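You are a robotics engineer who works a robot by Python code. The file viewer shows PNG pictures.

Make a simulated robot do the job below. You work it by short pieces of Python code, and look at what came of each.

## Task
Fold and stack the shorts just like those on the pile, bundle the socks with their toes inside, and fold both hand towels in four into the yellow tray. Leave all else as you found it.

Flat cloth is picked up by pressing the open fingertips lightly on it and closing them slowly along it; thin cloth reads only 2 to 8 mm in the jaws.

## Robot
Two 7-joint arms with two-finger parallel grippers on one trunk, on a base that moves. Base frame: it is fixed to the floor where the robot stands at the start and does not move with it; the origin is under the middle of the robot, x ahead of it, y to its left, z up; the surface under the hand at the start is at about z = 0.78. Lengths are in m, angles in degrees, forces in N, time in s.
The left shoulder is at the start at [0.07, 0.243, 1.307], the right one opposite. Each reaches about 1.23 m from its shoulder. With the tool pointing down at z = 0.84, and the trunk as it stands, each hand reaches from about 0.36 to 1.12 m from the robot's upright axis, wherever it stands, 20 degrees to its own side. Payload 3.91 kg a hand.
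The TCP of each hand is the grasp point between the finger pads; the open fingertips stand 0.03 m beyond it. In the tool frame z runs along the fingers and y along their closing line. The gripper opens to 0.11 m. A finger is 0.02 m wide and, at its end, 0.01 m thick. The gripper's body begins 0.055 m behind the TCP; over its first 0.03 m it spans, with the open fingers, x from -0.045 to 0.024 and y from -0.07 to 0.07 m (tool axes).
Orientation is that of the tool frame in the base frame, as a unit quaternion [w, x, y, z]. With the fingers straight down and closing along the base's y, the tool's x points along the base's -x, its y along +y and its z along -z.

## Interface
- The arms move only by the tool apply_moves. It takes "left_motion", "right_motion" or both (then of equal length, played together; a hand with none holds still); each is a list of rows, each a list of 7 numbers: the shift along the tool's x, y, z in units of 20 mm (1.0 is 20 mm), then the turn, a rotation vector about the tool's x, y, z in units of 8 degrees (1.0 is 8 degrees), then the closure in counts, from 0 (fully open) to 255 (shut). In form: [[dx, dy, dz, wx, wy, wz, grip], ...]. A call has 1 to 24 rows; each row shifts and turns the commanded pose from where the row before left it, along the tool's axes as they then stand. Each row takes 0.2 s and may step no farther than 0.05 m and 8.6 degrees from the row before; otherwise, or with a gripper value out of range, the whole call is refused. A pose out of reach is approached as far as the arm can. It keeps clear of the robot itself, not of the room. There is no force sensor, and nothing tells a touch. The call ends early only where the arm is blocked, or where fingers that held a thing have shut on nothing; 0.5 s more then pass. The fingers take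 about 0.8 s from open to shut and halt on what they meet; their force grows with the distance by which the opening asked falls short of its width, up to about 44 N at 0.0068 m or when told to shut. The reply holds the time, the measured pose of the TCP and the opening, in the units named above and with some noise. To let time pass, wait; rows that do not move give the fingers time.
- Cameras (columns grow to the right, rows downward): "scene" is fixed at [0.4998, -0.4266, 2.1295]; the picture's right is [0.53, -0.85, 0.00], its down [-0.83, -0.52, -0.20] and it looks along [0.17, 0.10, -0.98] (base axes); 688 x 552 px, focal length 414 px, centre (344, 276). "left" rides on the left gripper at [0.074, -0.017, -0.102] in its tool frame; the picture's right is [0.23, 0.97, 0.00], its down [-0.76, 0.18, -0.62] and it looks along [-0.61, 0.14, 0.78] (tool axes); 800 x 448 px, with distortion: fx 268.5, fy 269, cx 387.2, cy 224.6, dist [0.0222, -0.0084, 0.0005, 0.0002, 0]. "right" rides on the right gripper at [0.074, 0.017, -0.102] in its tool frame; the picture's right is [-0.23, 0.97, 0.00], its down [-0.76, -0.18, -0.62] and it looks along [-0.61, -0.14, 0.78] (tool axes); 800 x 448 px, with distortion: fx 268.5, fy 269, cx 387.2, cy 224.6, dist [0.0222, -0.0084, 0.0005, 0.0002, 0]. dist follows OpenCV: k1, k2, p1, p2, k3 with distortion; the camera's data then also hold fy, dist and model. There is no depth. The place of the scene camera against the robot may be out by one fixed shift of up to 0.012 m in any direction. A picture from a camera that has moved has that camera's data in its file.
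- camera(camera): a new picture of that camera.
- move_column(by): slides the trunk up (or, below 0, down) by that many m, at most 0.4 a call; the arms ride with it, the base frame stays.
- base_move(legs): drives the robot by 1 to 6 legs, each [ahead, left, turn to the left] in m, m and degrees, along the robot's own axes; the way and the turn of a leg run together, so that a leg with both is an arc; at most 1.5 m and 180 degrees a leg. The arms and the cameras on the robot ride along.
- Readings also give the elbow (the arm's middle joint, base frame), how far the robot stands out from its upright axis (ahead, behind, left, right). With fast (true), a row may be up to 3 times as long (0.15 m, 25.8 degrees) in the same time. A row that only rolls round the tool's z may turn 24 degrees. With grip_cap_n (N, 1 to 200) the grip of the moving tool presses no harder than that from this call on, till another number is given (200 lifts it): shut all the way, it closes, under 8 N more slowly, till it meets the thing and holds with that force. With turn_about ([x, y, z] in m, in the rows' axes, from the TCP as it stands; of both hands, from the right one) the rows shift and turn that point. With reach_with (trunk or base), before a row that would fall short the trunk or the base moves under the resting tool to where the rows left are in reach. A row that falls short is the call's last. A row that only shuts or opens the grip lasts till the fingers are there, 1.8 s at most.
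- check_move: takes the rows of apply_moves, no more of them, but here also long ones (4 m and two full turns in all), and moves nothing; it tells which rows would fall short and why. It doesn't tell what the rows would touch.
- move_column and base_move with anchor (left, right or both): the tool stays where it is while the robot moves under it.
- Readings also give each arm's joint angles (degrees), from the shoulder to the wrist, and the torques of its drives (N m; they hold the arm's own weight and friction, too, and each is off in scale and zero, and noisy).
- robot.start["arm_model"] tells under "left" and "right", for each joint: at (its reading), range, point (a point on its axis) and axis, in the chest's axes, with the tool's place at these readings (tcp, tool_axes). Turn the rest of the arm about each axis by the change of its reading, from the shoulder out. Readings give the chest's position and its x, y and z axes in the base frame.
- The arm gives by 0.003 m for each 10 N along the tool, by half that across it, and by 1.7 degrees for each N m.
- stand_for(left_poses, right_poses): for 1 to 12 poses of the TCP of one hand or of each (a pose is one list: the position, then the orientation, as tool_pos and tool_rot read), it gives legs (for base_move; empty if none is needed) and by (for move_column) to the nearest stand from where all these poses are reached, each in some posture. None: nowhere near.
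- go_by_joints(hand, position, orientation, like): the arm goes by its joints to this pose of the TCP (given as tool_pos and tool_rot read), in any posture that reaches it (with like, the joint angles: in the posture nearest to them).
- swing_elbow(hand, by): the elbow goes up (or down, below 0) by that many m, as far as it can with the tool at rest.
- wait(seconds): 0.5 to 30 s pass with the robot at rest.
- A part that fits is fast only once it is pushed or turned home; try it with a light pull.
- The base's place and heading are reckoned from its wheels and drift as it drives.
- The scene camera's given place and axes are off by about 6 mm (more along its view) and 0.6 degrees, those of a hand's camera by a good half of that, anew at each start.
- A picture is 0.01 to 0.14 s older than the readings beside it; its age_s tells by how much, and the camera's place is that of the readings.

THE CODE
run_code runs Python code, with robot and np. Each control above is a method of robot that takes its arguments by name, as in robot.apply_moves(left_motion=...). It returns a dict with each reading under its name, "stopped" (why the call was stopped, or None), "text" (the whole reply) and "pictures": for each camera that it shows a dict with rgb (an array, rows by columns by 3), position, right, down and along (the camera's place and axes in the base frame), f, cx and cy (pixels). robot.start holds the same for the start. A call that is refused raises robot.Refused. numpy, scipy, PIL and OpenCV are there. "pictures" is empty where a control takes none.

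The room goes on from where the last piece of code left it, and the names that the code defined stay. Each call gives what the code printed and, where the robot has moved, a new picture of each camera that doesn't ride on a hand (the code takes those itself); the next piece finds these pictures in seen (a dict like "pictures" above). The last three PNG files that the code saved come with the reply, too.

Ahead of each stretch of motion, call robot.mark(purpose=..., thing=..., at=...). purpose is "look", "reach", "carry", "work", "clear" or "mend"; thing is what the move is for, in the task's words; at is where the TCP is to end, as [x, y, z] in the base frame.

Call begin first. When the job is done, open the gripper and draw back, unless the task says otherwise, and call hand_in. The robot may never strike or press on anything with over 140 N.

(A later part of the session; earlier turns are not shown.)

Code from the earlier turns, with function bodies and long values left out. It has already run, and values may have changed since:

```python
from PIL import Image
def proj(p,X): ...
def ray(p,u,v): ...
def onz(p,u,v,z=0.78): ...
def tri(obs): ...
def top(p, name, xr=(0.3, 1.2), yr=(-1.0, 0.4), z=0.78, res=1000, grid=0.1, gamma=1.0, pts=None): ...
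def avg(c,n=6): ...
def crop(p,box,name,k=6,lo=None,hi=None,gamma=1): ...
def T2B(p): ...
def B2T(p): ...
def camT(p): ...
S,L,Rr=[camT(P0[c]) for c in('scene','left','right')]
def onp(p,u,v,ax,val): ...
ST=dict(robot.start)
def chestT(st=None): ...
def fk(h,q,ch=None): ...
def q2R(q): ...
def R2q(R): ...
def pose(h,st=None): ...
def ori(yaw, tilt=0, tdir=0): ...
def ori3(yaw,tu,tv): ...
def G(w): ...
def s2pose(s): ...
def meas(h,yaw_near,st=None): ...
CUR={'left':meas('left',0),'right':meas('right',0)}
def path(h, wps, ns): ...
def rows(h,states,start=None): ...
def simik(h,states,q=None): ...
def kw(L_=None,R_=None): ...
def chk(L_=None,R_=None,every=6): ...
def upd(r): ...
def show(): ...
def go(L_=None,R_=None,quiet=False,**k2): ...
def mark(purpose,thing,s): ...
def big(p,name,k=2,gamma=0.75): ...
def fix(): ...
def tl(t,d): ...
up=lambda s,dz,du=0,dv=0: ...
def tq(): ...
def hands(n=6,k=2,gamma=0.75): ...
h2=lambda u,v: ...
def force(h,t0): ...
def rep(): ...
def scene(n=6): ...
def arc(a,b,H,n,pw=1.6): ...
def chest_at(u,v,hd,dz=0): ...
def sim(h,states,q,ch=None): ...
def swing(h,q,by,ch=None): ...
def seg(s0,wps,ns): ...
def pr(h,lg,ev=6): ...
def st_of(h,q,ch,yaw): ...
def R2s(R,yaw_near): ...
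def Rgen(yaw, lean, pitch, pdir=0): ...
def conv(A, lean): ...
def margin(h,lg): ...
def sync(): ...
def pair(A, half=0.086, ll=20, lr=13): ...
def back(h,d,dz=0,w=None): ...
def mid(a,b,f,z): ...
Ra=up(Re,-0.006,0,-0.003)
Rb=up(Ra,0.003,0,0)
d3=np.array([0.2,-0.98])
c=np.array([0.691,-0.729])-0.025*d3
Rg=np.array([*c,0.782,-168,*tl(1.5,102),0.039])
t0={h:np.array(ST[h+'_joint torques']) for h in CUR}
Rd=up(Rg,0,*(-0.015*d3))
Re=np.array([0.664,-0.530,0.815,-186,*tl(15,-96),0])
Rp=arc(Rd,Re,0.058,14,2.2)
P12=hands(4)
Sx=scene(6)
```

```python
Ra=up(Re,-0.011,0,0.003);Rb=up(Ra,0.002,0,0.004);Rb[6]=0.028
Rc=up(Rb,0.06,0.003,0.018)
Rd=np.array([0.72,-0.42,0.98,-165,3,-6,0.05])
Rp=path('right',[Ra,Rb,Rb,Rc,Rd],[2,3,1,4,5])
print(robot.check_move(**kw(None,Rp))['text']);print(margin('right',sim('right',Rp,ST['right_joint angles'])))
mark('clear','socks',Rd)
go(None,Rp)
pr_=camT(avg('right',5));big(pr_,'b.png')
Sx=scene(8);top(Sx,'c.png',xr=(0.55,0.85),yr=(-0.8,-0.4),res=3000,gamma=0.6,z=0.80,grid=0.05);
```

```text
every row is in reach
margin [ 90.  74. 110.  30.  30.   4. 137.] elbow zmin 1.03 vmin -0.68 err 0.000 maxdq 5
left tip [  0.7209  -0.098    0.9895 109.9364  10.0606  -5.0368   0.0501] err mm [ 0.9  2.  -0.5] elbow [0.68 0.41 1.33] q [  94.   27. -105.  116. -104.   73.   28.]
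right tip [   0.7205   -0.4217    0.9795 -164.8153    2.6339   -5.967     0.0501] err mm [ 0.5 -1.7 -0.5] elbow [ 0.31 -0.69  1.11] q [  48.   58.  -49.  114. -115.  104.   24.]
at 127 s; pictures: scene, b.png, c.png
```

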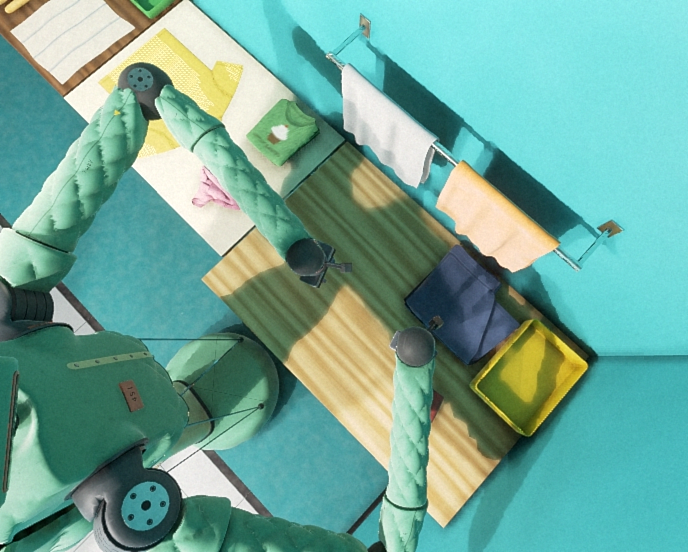

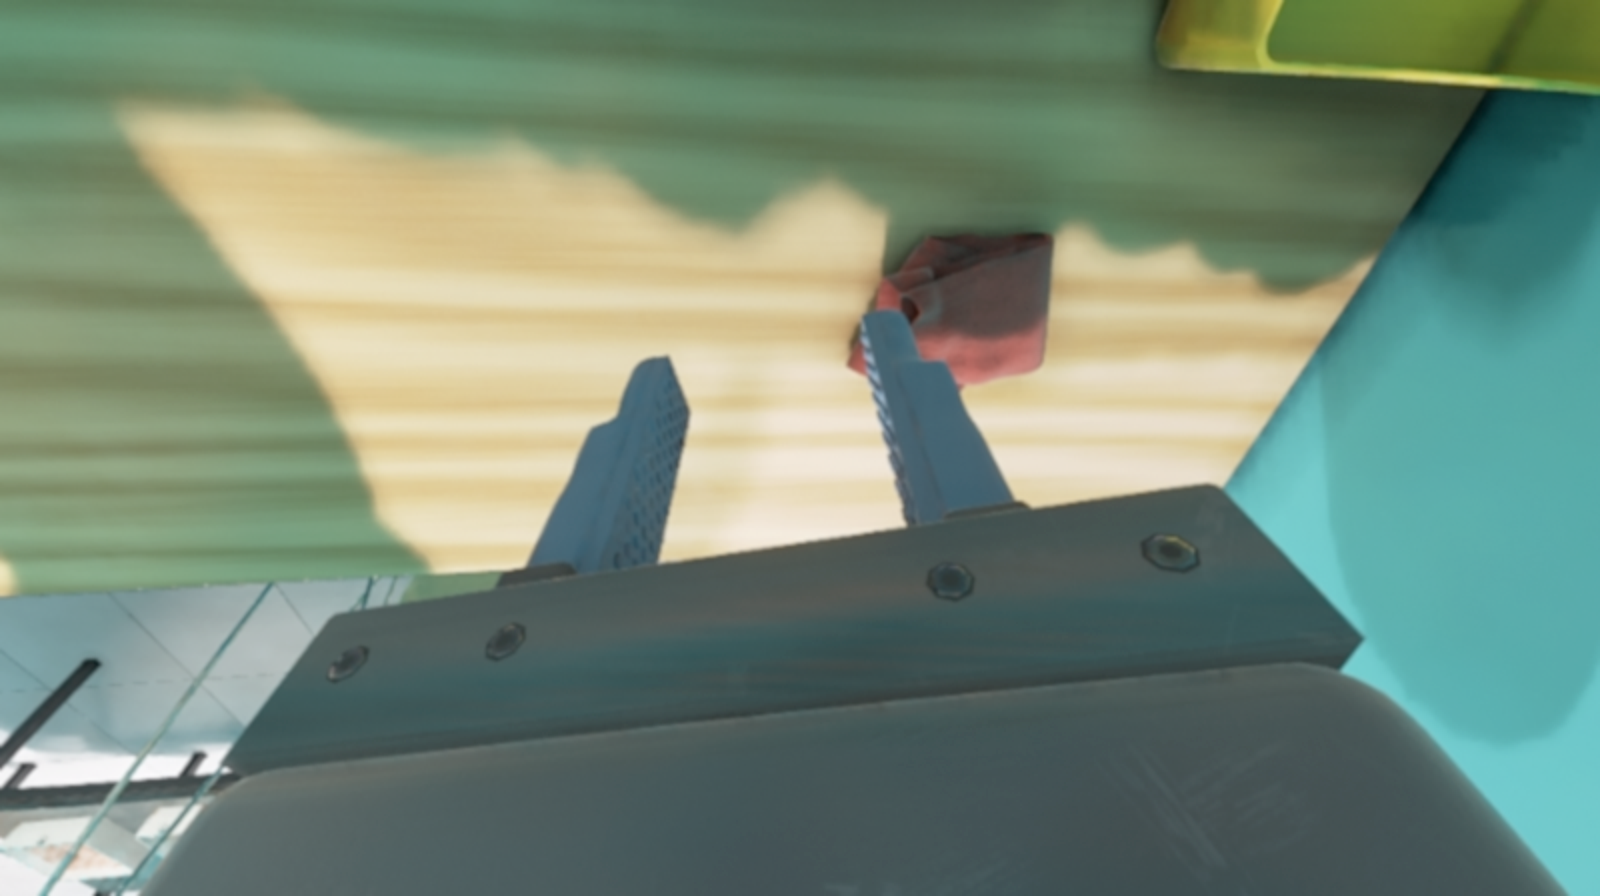

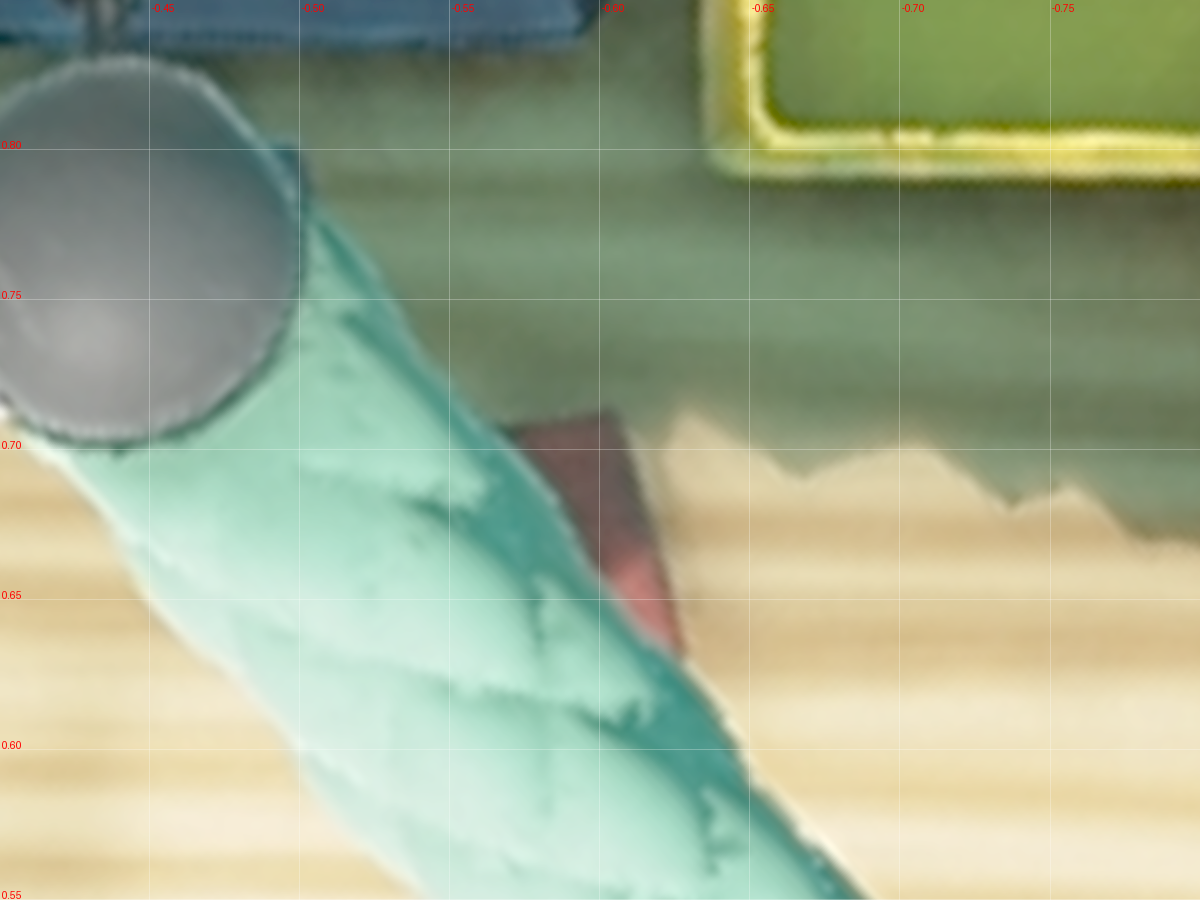

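```python
LL=18;LR=16
def tw(cu,cv,z,pitch,w,half=0.095,ll=None,lr=None):
    a,b=pair([[cu,cv,z,90,pitch,w]],half,ll or LL,lr or LR);b[0][2]=z;return a[0],b[0]
Lh,Rh=tw(0.985,0.003,1.385,22,0.06)
Lp=path('left',[[0.82,0.05,1.25,96,14,-14,0.055],Lh],[11,9]);Rp=path('right',[[0.80,-0.22,1.25,-115,14,8,0.055],Rh],[11,9])
chk(Lp,Rp,4)
for cv in(0.003,-0.327):
    a,b=tw(1.04,cv,1.305,22,0.05);a2,b2=tw(0.95,cv,1.44,30,0.0)
    for h,s_,x,y in(('left',Lp,a,a2),('right',Rp,b,b2)):
        l=sim(h,np.vstack([s_,seg(s_[-1],[x,y],[10,6])]),ST[h+'_joint angles']);print(cv,h,margin(h,l))
```

```text
left_motion 20 max step 0.03378051958319002 1.6351299209455723
right_motion 20 max step 0.03525260875683161 5.4735509862175595
every row is in reach
left 3 [ 100.   36. -100.  118.  -96.   73.   14.] [0.64 0.49 1.37] 0.0
left 7 [104.  42. -96. 116. -89.  75.   0.] [0.61 0.55 1.41] 0.0
left 11 [107.  45. -93. 110. -85.  76. -13.] [0.59 0.57 1.42] 0.0
left 15 [109.  45. -90. 101. -83.  77. -26.] [0.59 0.57 1.44] 0.0
left 19 [109.  41. -89.  88. -82.  77. -38.] [0.6  0.54 1.45] 0.0
right 3 [  56.   52.  -47.  117. -108.  107.   11.] [ 0.37 -0.67  1.13] 0.0
right 7 [  65.   45.  -46.  114. -104.  110.   -1.] [ 0.45 -0.62  1.16] 0.0
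right 11 [  73.   37.  -47.  108. -103.  109.  -14.] [ 0.51 -0.57  1.19] 0.0
right 15 [  79.   28.  -48.   97. -105.  106.  -29.] [ 0.57 -0.51  1.24] 0.0
right 19 [  86.   20.  -50.   80. -108.  100.  -47.] [ 0.61 -0.43  1.29] 0.0
0.003 left margin [ 57.  51.  43.  26.  62.  38. 130.] elbow zmin 1.34 vmin 0.43 err 0.000 maxdq 4
0.003 right margin [ 83.  41.  95.  27.  51.   5. 120.] elbow zmin 1.12 vmin -0.68 err 0.000 maxdq 5
-0.327 left margin [ 56.  32.  43.  26.  62.  38. 134.] elbow zmin 1.34 vmin 0.25 err 0.000 maxdq 5
-0.327 right margin [84. 43. 97. 27. 51.  5. 97.] elbow zmin 1.12 vmin -0.68 err 0.000 maxdq 5
at 127 s; pictures: scene
```

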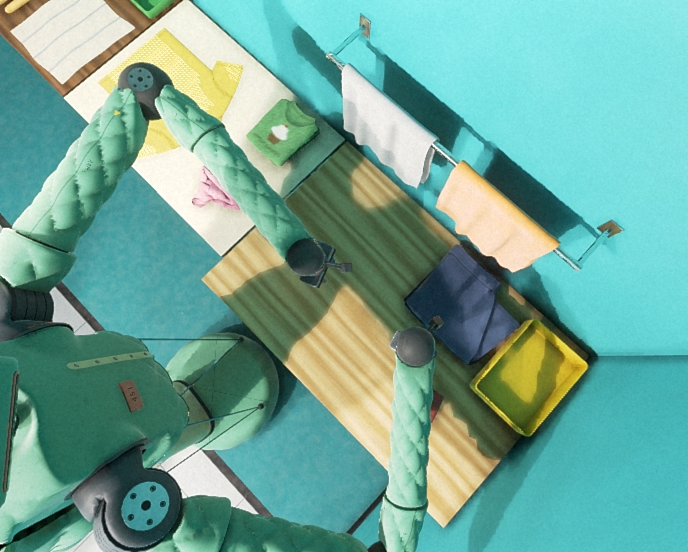

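```python
mark('reach','grey hand towel',Lh)
go(Lp[:14],Rp[:14],quiet=True)
Q1={c:camT(avg(c,5)) for c in('left','right')}
go(Lp[14:],Rp[14:])
Q2={c:camT(avg(c,5)) for c in('left','right')}
def two(P,name):
    im=np.vstack([P['left']['rgb'],P['right']['rgb']]);Image.fromarray(im).resize((1600,1792),Image.BICUBIC).save(name)
two(Q1,'a.png');two(Q2,'b.png')
Sx=scene(8);top(Sx,'c.png',xr=(0.55,0.85),yr=(-0.8,-0.4),res=3000,gamma=0.6,z=0.80,grid=0.05);
```

```text
left tip [  0.9848   0.1004   1.3837  86.8616  21.3406 -18.5112   0.0591] err mm [-0.2  2.4 -1.3] elbow [0.59 0.55 1.45] q [110.  42. -88.  90. -83.  77. -37.]
right tip [  0.985   -0.0934   1.384  -86.5591  21.3503  16.4726   0.0591] err mm [-0.  -1.4 -1. ] elbow [ 0.59 -0.46  1.33] q [  90.   23.  -58.   82. -101.   95.  -44.]
at 133 s; pictures: scene, a.png, b.png, c.png
```

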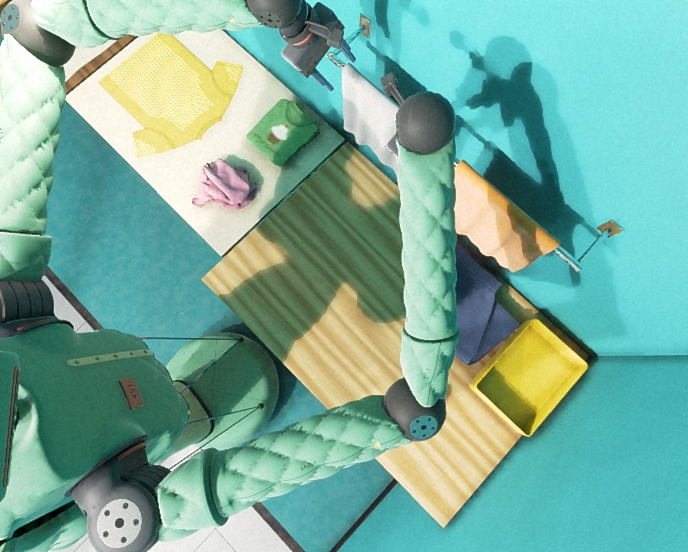

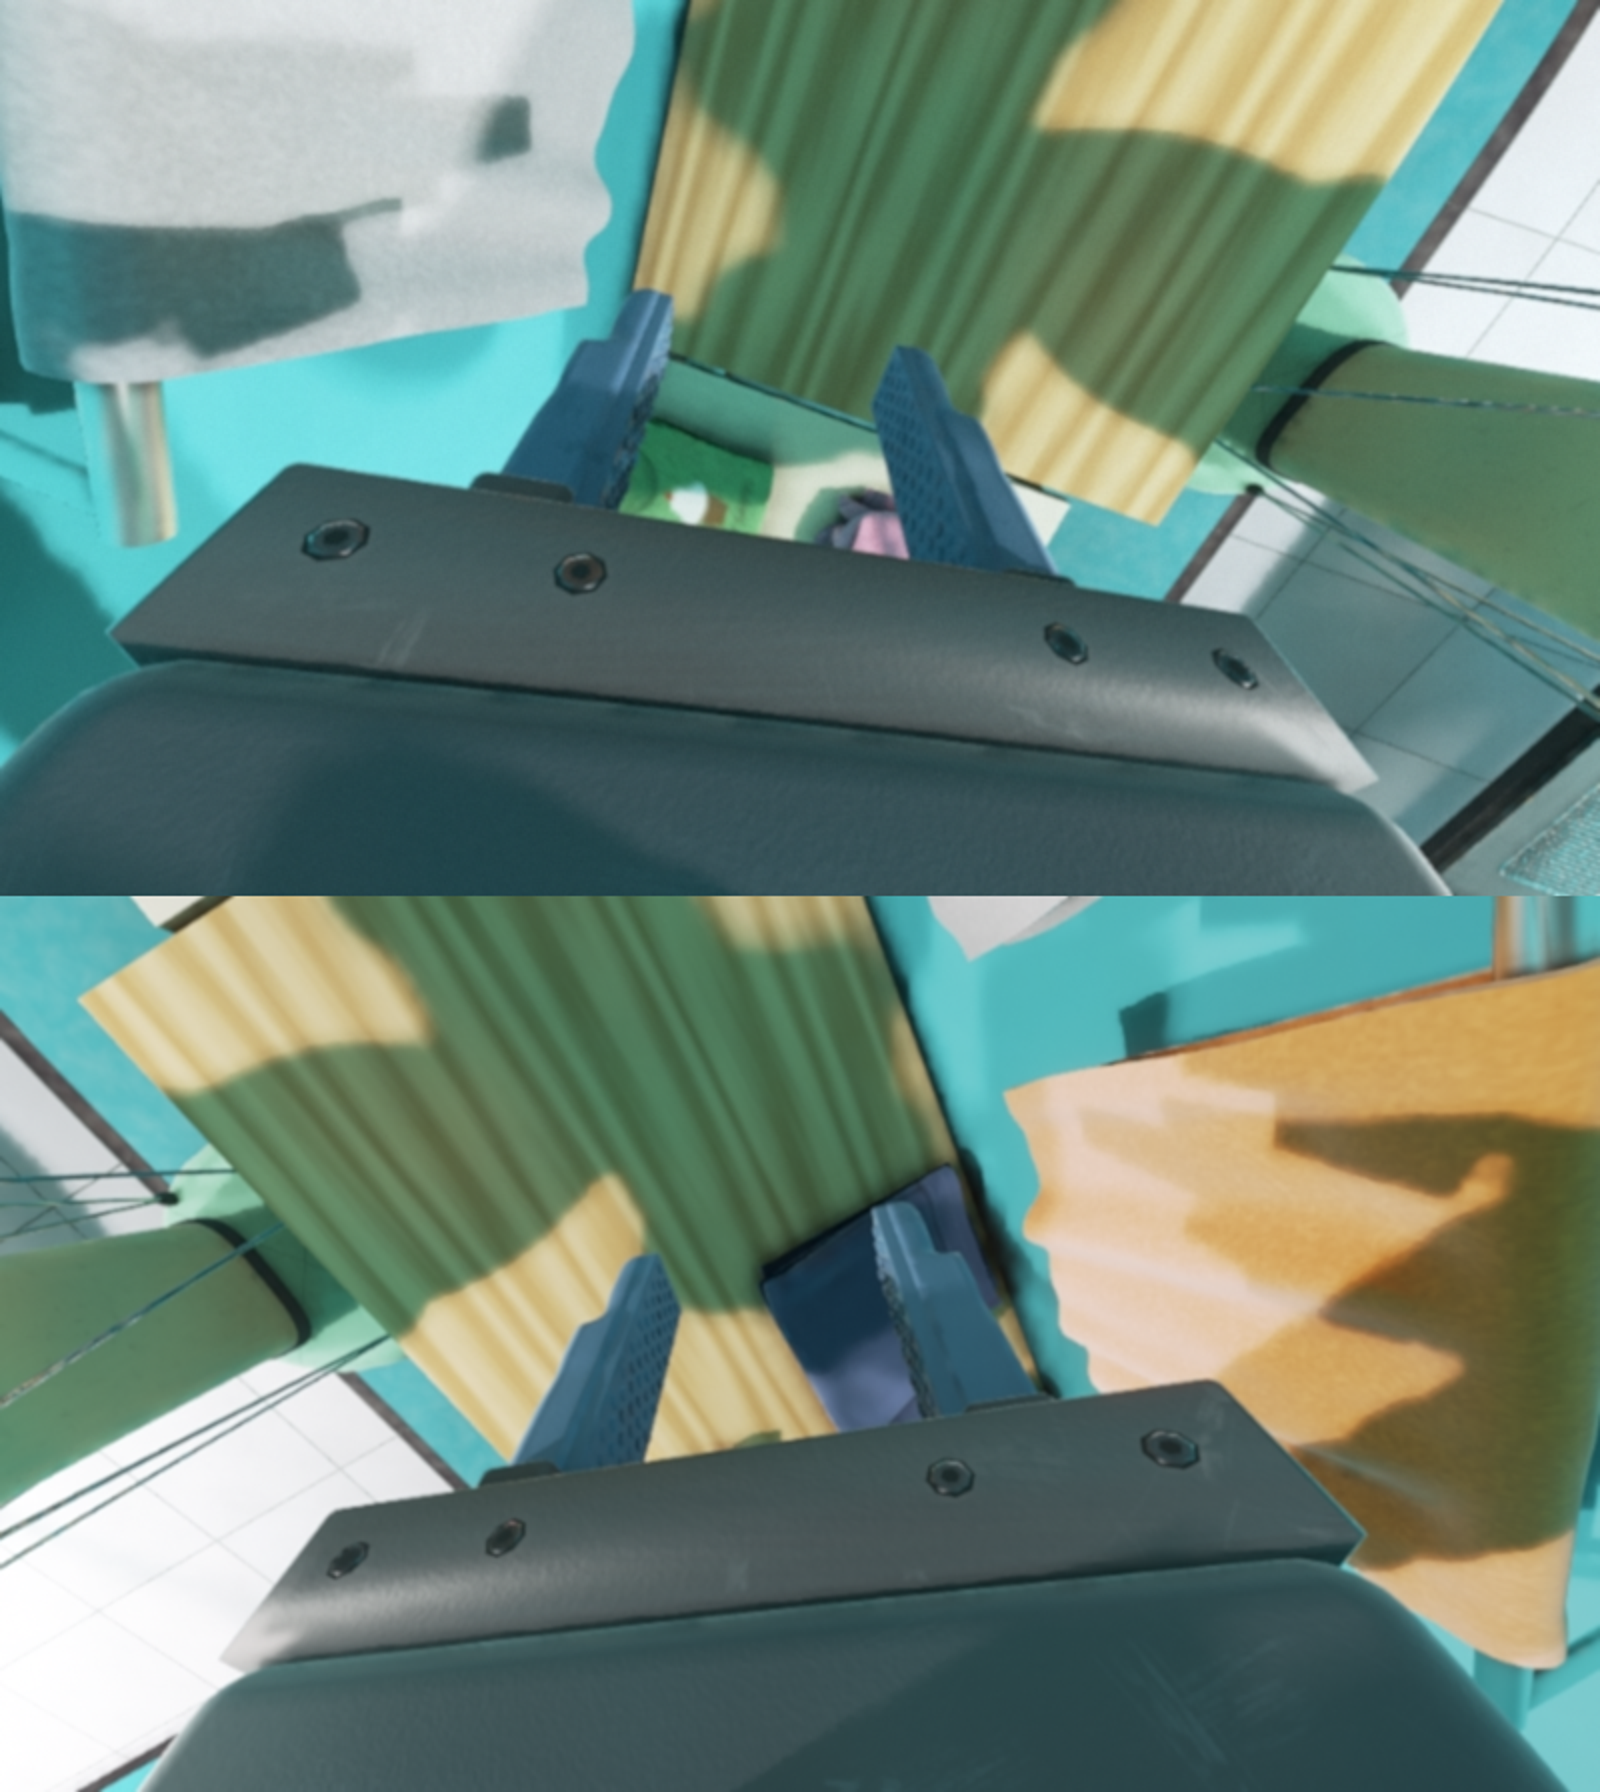

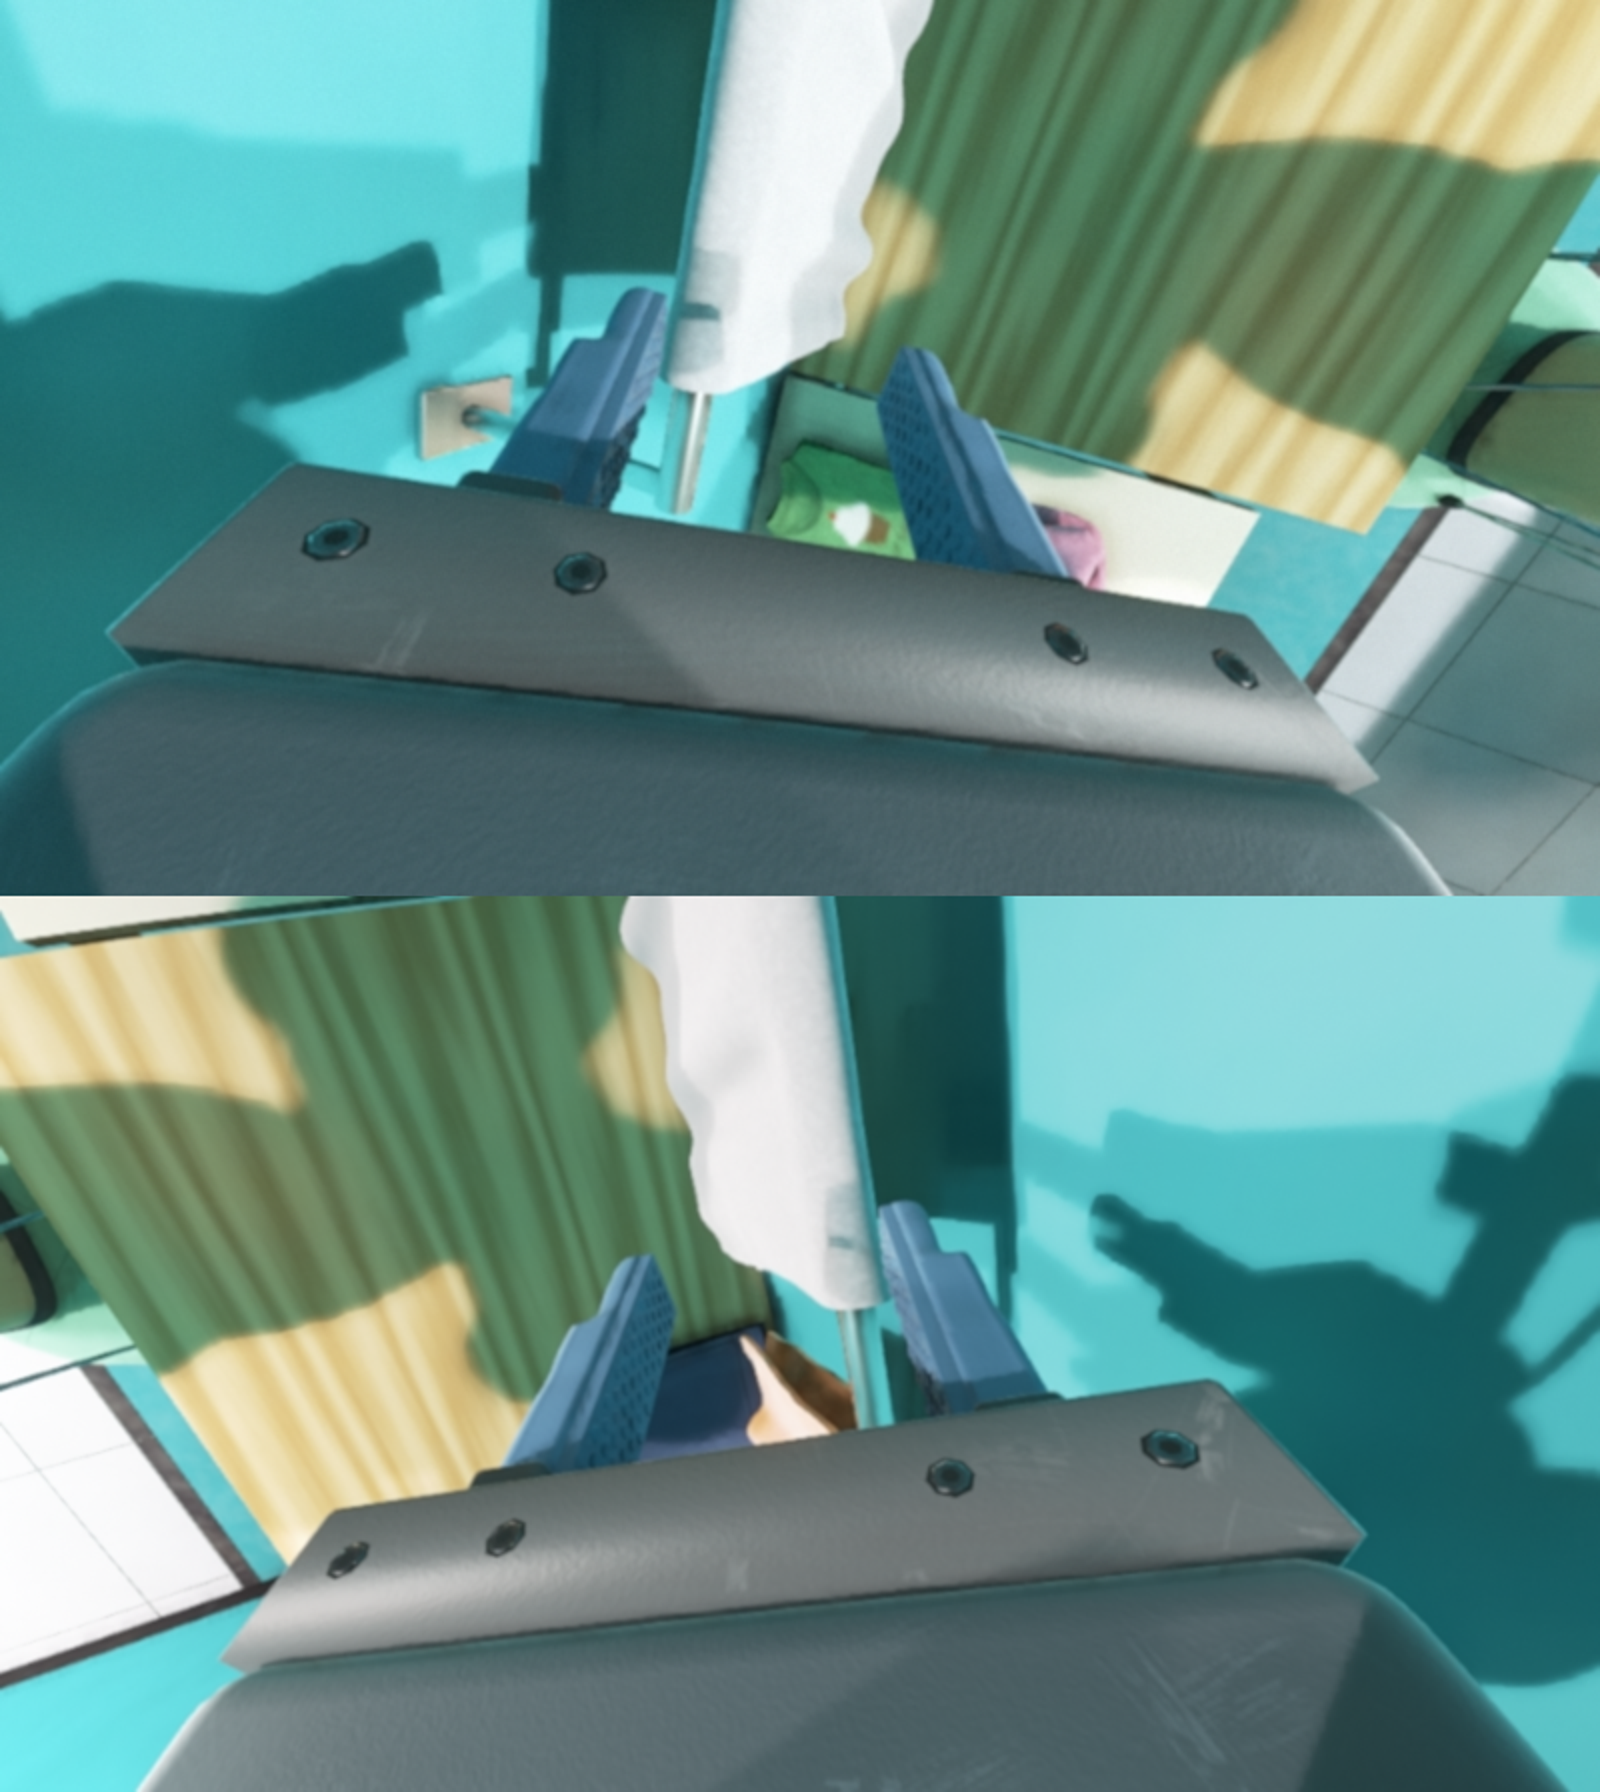

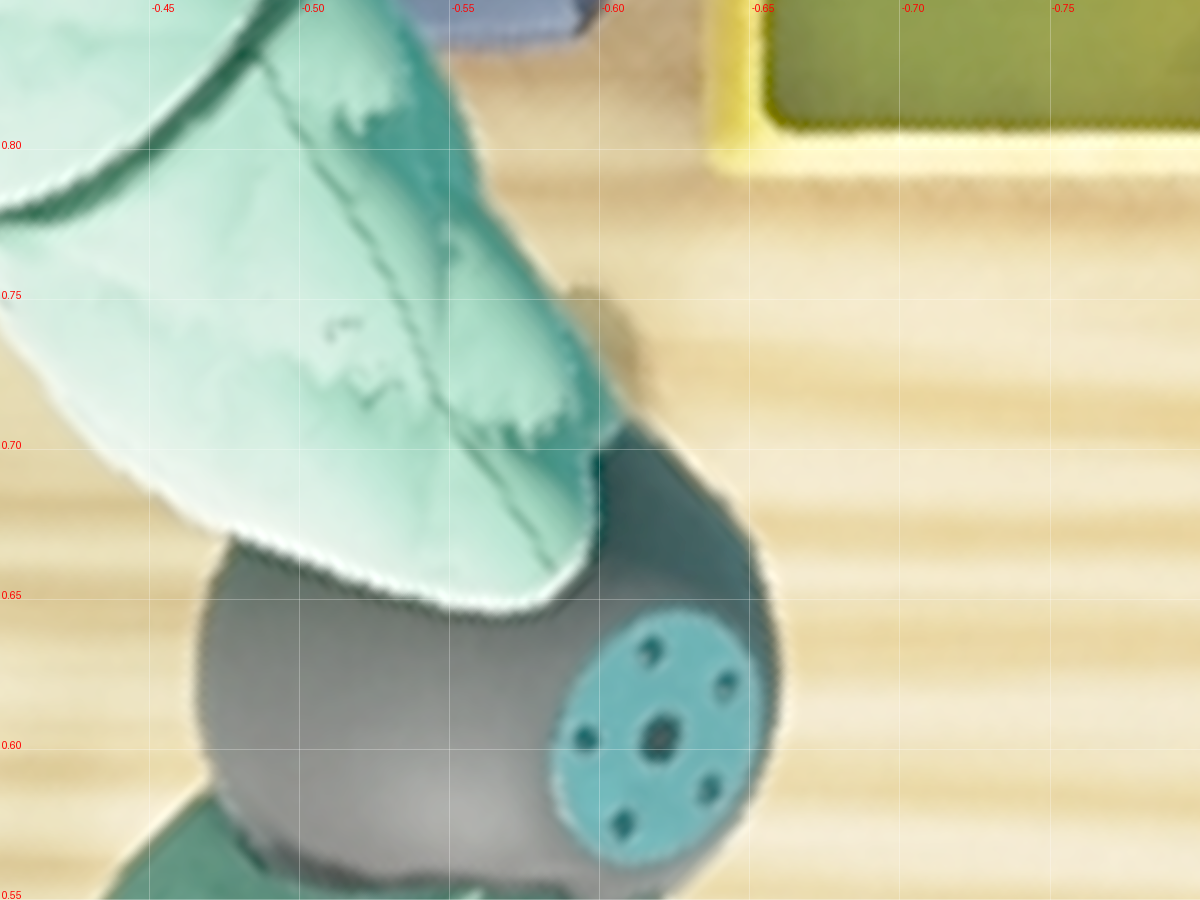

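```python
def line2(obs):
    A=np.zeros((2,2));b=np.zeros(2);R=[]
    for p,u,v in obs:
        o,d=ray(p,u,v);o=o[[0,2]];d=d[[0,2]]/np.linalg.norm(d[[0,2]]);M=np.eye(2)-np.outer(d,d);A+=M;b+=M@o;R.append((o,M))
    X=np.linalg.solve(A,b);return X,[round(float(np.linalg.norm(M@(X-o))),4) for o,M in R]
obs=[(Q1['left'],*h2(120,400)),(Q1['left'],*h2(137,535)),(Q2['left'],*h2(690,400)),(Q2['left'],*h2(675,505))]
print(line2(obs));obs2=obs+[(Q2['right'],*h2(857,419)),(Q2['right'],*h2(871,524))];X,_=line2(obs2);print(X,_)
for z in(X[1],):
    print('dia',onz(Q2['left'],*h2(668,400),z),onz(Q2['left'],*h2(712,400),z))
    print('rail R',onz(Q2['right'],*h2(838,419),z),onz(Q2['right'],*h2(876,419),z))
    print('towel L end',onz(Q2['left'],*h2(688,392),z+0.011),'R end',onz(Q2['right'],*h2(858,413),z+0.011))
print('corner L',tri([(Q1['left'],*h2(587,304)),(Q2['left'],*h2(843,338))]))
print('grey corner R',tri([(Q1['right'],*h2(970,64)),(S,310+428/4-.4,752/4-.4)]))
print('orange corner L',tri([(Q1['right'],*h2(1004,197)),(Q2['right'],*h2(742,440))]))
print('orange back L',onp(Q2['right'],*h2(768,434),1,-0.2))
for v in (-0.14,-0.155):print('grey back',onp(S,310+455/4-.4,728/4-.4,1,v))
crop(Q2['right'],(330,150,470,290),'a.png',7);crop(Q1['right'],(440,0,640,130),'b.png',6)
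```

```text
(array([1.0267, 1.3394]), [0.0002, 0.0002, 0.0008, 0.0007])
[1.0259 1.34  ] [0.0002, 0.0002, 0.0014, 0.0001, 0.0003, 0.0014]
dia [1.0365 0.1329 1.34  ] [1.0184 0.1275 1.34  ]
rail R [ 1.0182 -0.1317  1.34  ] [ 1.0343 -0.1368  1.34  ]
towel L end [1.0239 0.124  1.351 ] R end [ 1.0223 -0.1276  1.351 ]
corner L (array([1.009 , 0.1148, 1.1308]), [0.0012947668485208846, 0.0012947668485209314])
grey corner R (array([ 1.0323, -0.1365,  1.1048]), [0.0025695255336227476, 0.002569525533622828])
orange corner L (array([ 1.0157, -0.2043,  1.1306]), [0.0005937896304916965, 0.000593789630491681])
orange back L [ 1.0338 -0.2     1.1459]
grey back [ 1.0535 -0.14    1.1078]
grey back [ 1.012  -0.155   1.1973]
at 133 s; pictures: a.png, b.png
```

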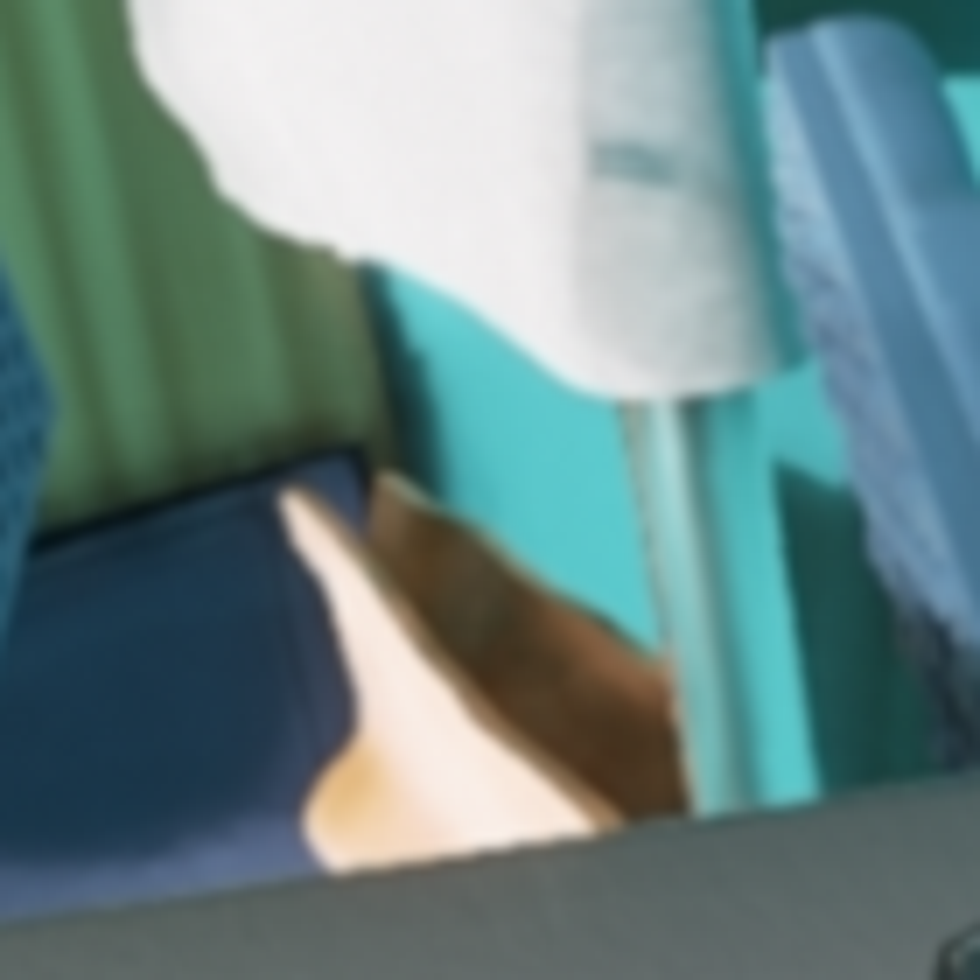

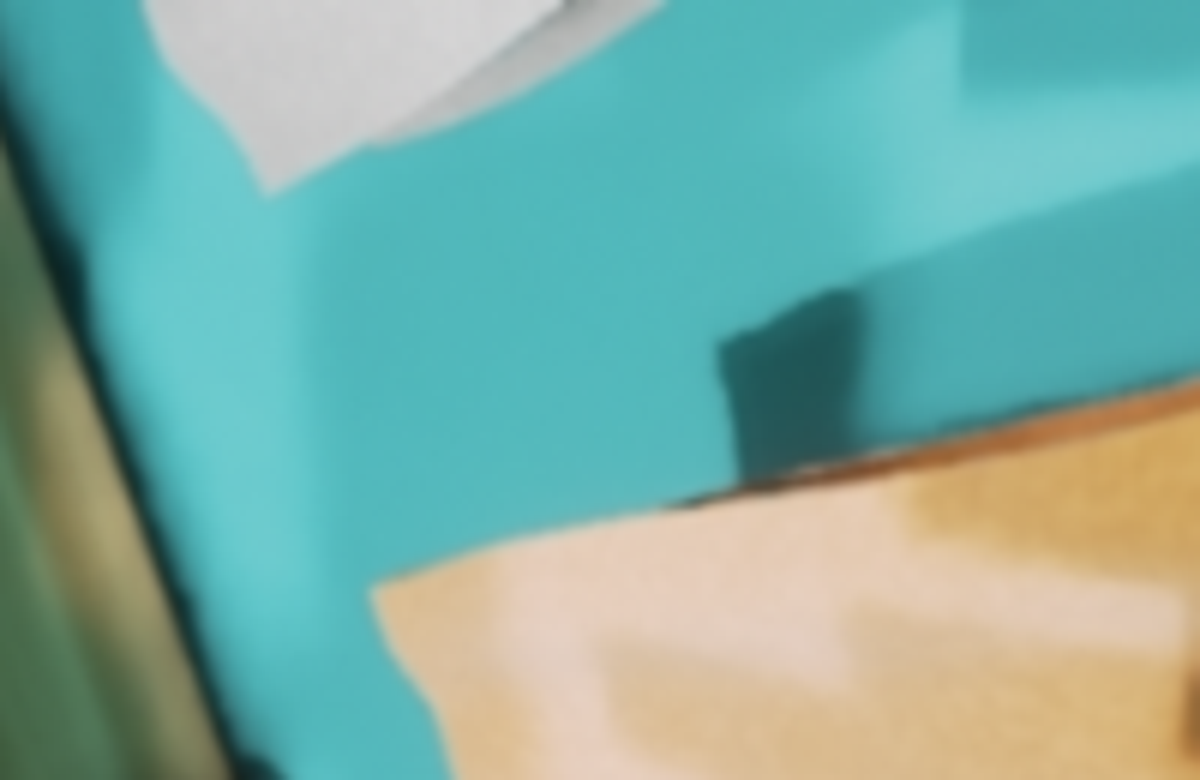

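```python
fix()
RU,RZ=1.026,1.340
def railpose(cv,depth,w,du=0,half=0.09): 
    return tw(RU+du+depth*np.sin(np.radians(22)),cv,RZ-depth*np.cos(np.radians(22)),22,w,half)
a0,b0=railpose(-0.002,-0.03,0.052);a1,b1=railpose(-0.002,0.012,0.048)
mark('reach','grey hand towel',a1)
go(path('left',[a0,a1],[3,4]),path('right',[b0,b1],[3,4]))
Q3={c:camT(avg(c,5)) for c in('left','right')}
def zoom2(P,name,k=5):
    im=np.hstack([P['left']['rgb'][90:290,290:500],P['right']['rgb'][90:290,280:490]]);Image.fromarray(im).resize((im.shape[1]*k//1,im.shape[0]*k),Image.BICUBIC).save(name)
zoom2(Q3,'a.png',4)
for c in('left','right'):
    print(c,[proj(Q3[c],[RU+d,CUR[c][1],RZ]).round(1) for d in(-0.012,0,0.012)])
```

```text
left tip [  1.0318   0.0876   1.3292  86.696   21.376  -18.2904   0.049 ] err mm [ 1.3 -0.4  0.4] elbow [0.61 0.52 1.43] q [106.  39. -90.  85. -85.  73. -40.]
right tip [  1.0311  -0.0911   1.3285 -86.8018  21.2331  16.2342   0.0493] err mm [ 0.6  0.9 -0.4] elbow [ 0.6  -0.45  1.31] q [  88.   21.  -60.   76. -104.   91.  -48.]
left [array([413.3, 197.9]), array([391.3, 191.4]), array([370.1, 185.1])]
right [array([362.1, 197.3]), array([383.9, 190.7]), array([405. , 184.3])]
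at 135 s; pictures: scene, a.png
```

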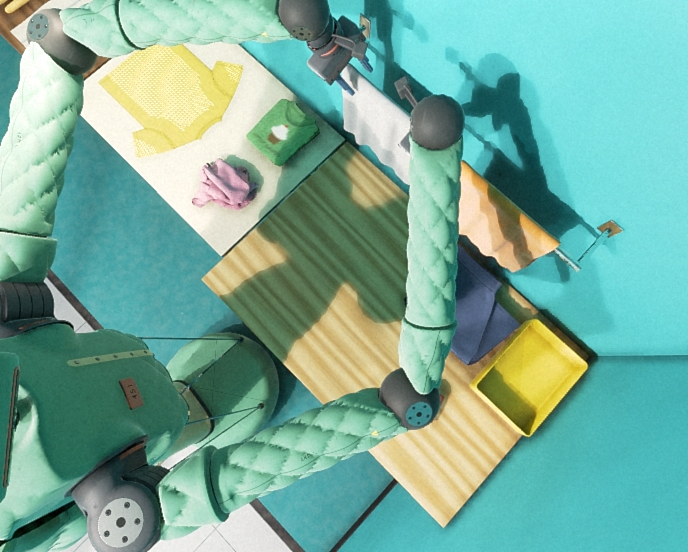

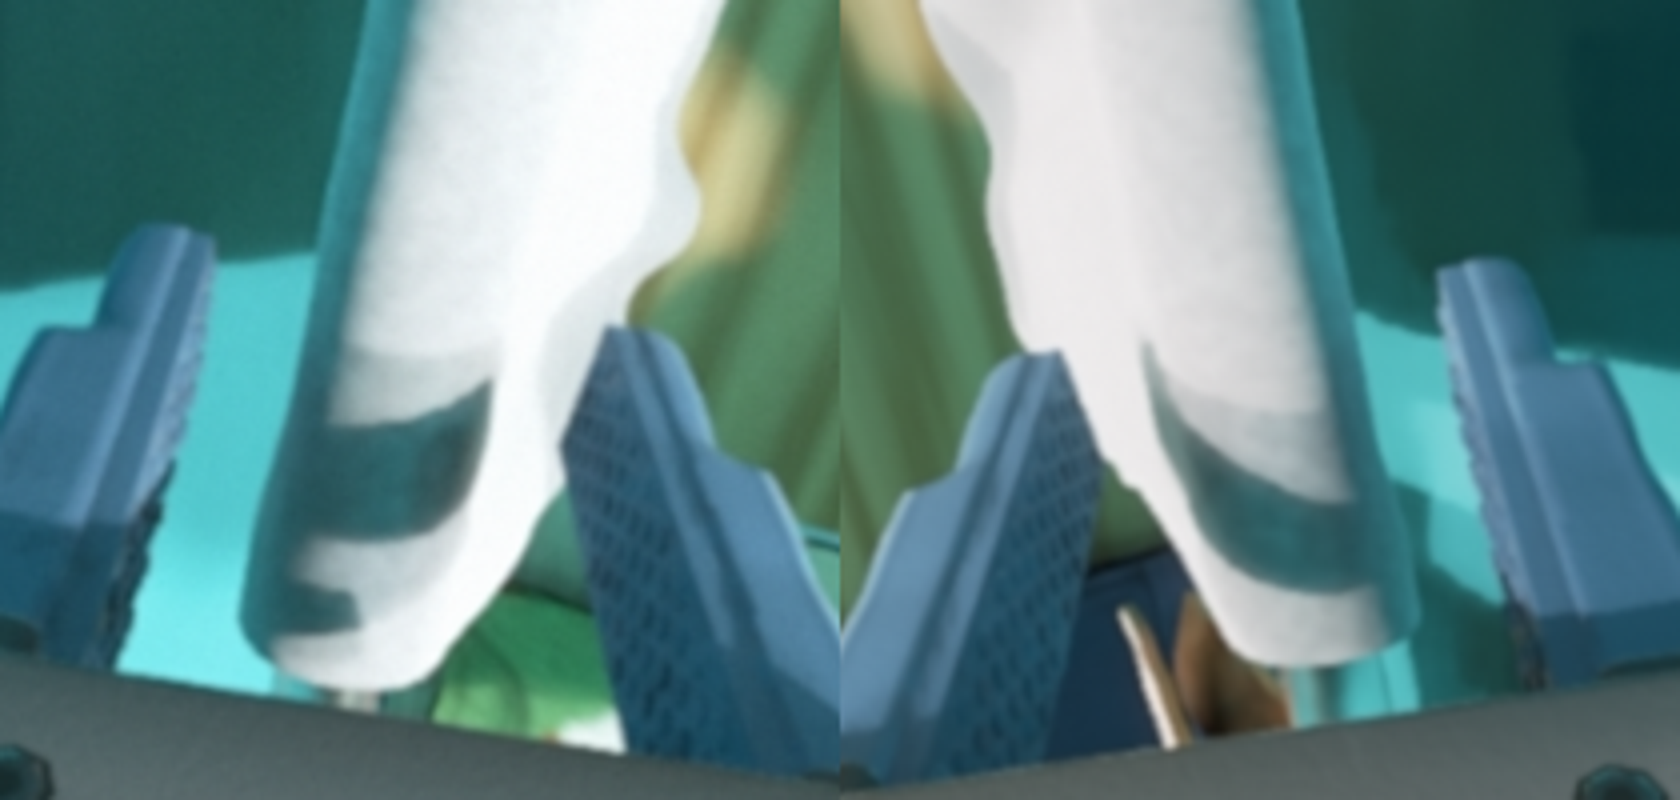

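```python
print(CUR)
cs=hands(3)
```

```text
{'left': array([  1.0305,   0.088 ,   1.3289,  86.4732,  21.2572, -18.4377,   0.048 ]), 'right': array([  1.0305,  -0.092 ,   1.3289, -86.8703,  21.4138,  16.3914,   0.048 ])}
at 135 s; pictures: a.png, b.png
```

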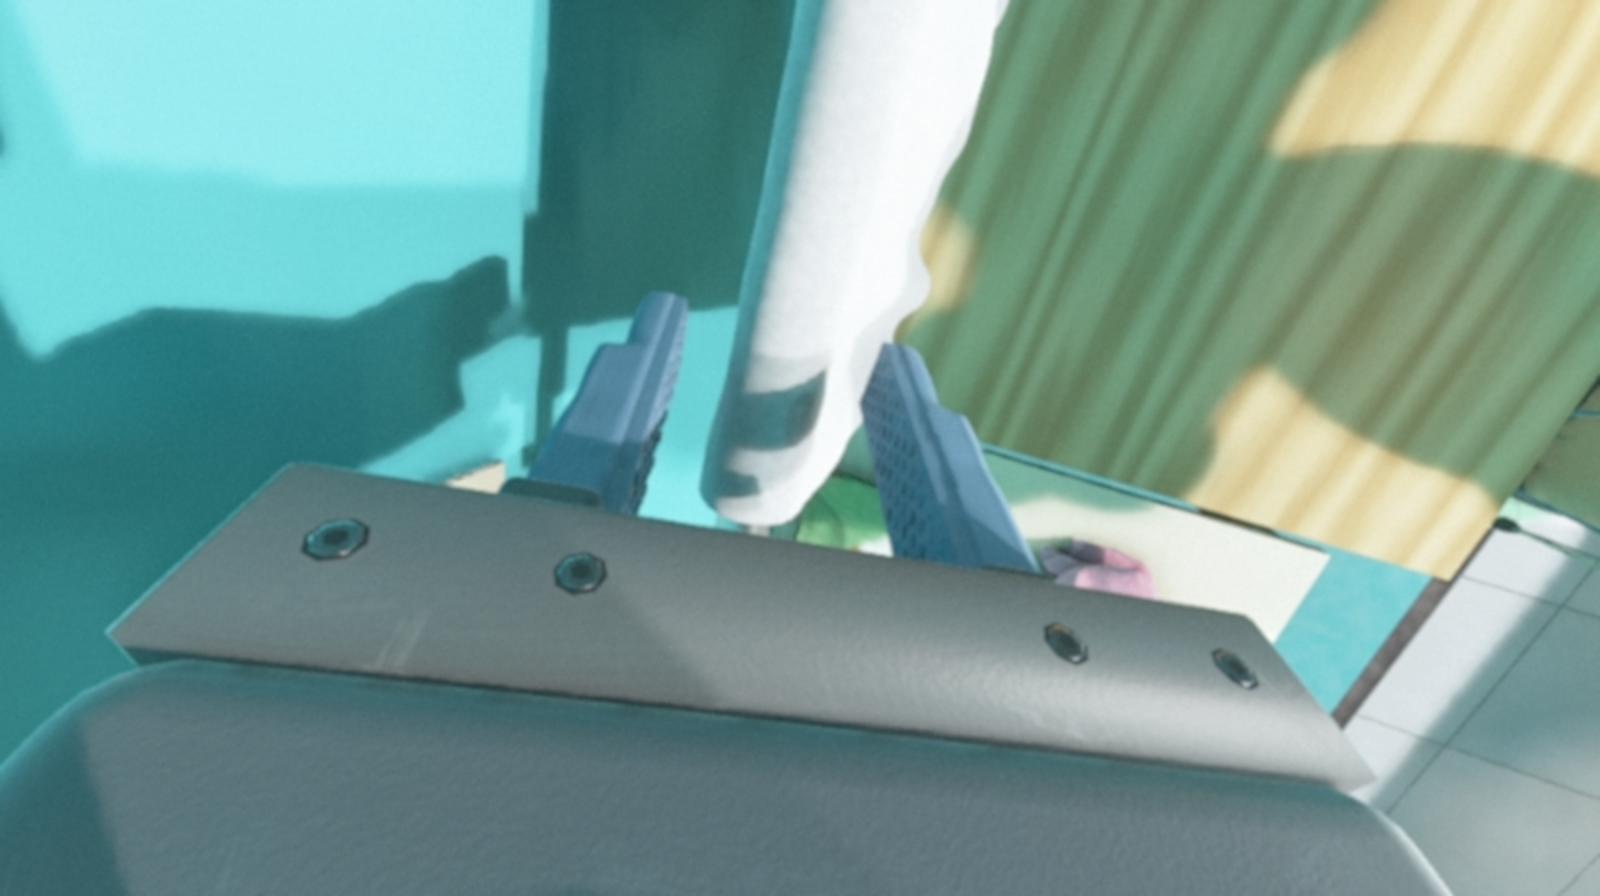

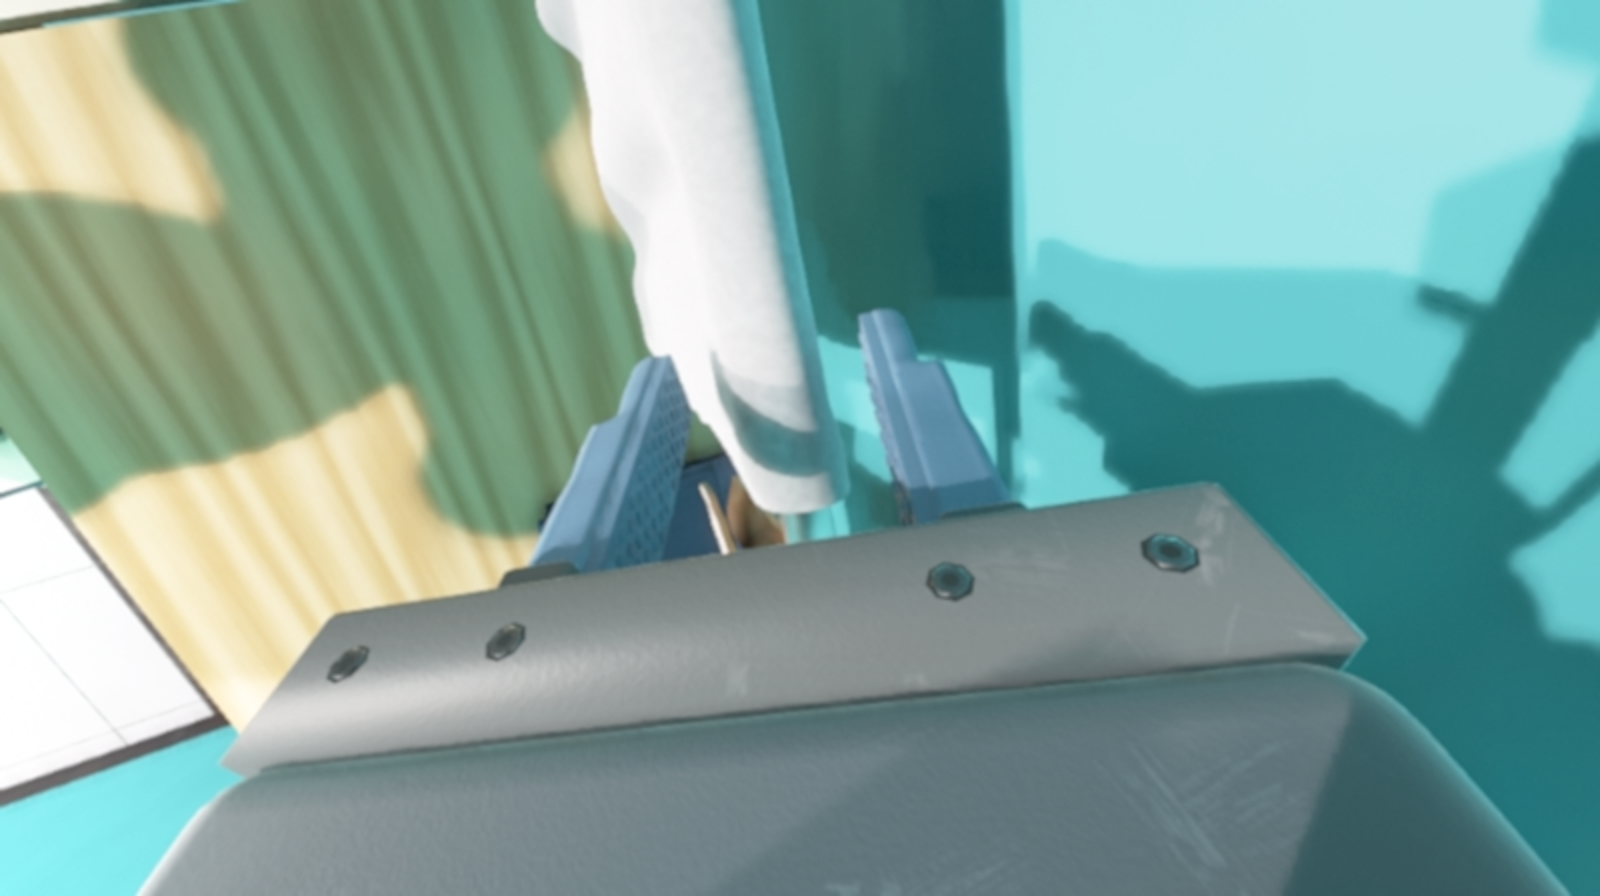

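```python
t0={h:np.array(ST[h+'_torques']) if (h+'_torques') in ST else t0[h] for h in CUR} if False else t0
print([k for k in ST.keys()])
print(t0)
```

```text
['stopped', 'text', 'clock', 'left_tool_pos', 'left_tool_rot', 'left_gripper_width', 'left_joint angles', 'left_joint torques', 'left_elbow', 'right_tool_pos', 'right_tool_rot', 'right_gripper_width', 'right_joint angles', 'right_joint torques', 'right_elbow', 'trunk travel left (down, up)', 'robot x, y, heading', 'stands out', 'chest position', 'chest axes', 'pictures', 'arm_model', "left joints allow a turn about the tool's z of", "right joints allow a turn about the tool's z of"]
{'left': array([38.91,  0.94, 16.04,  3.83, -0.27, -0.37,  0.05]), 'right': array([34.43, 35.13, 16.43,  7.63, -0.39, -0.48, -0.12])}
at 135 s; pictures: none, as the robot has not moved
```

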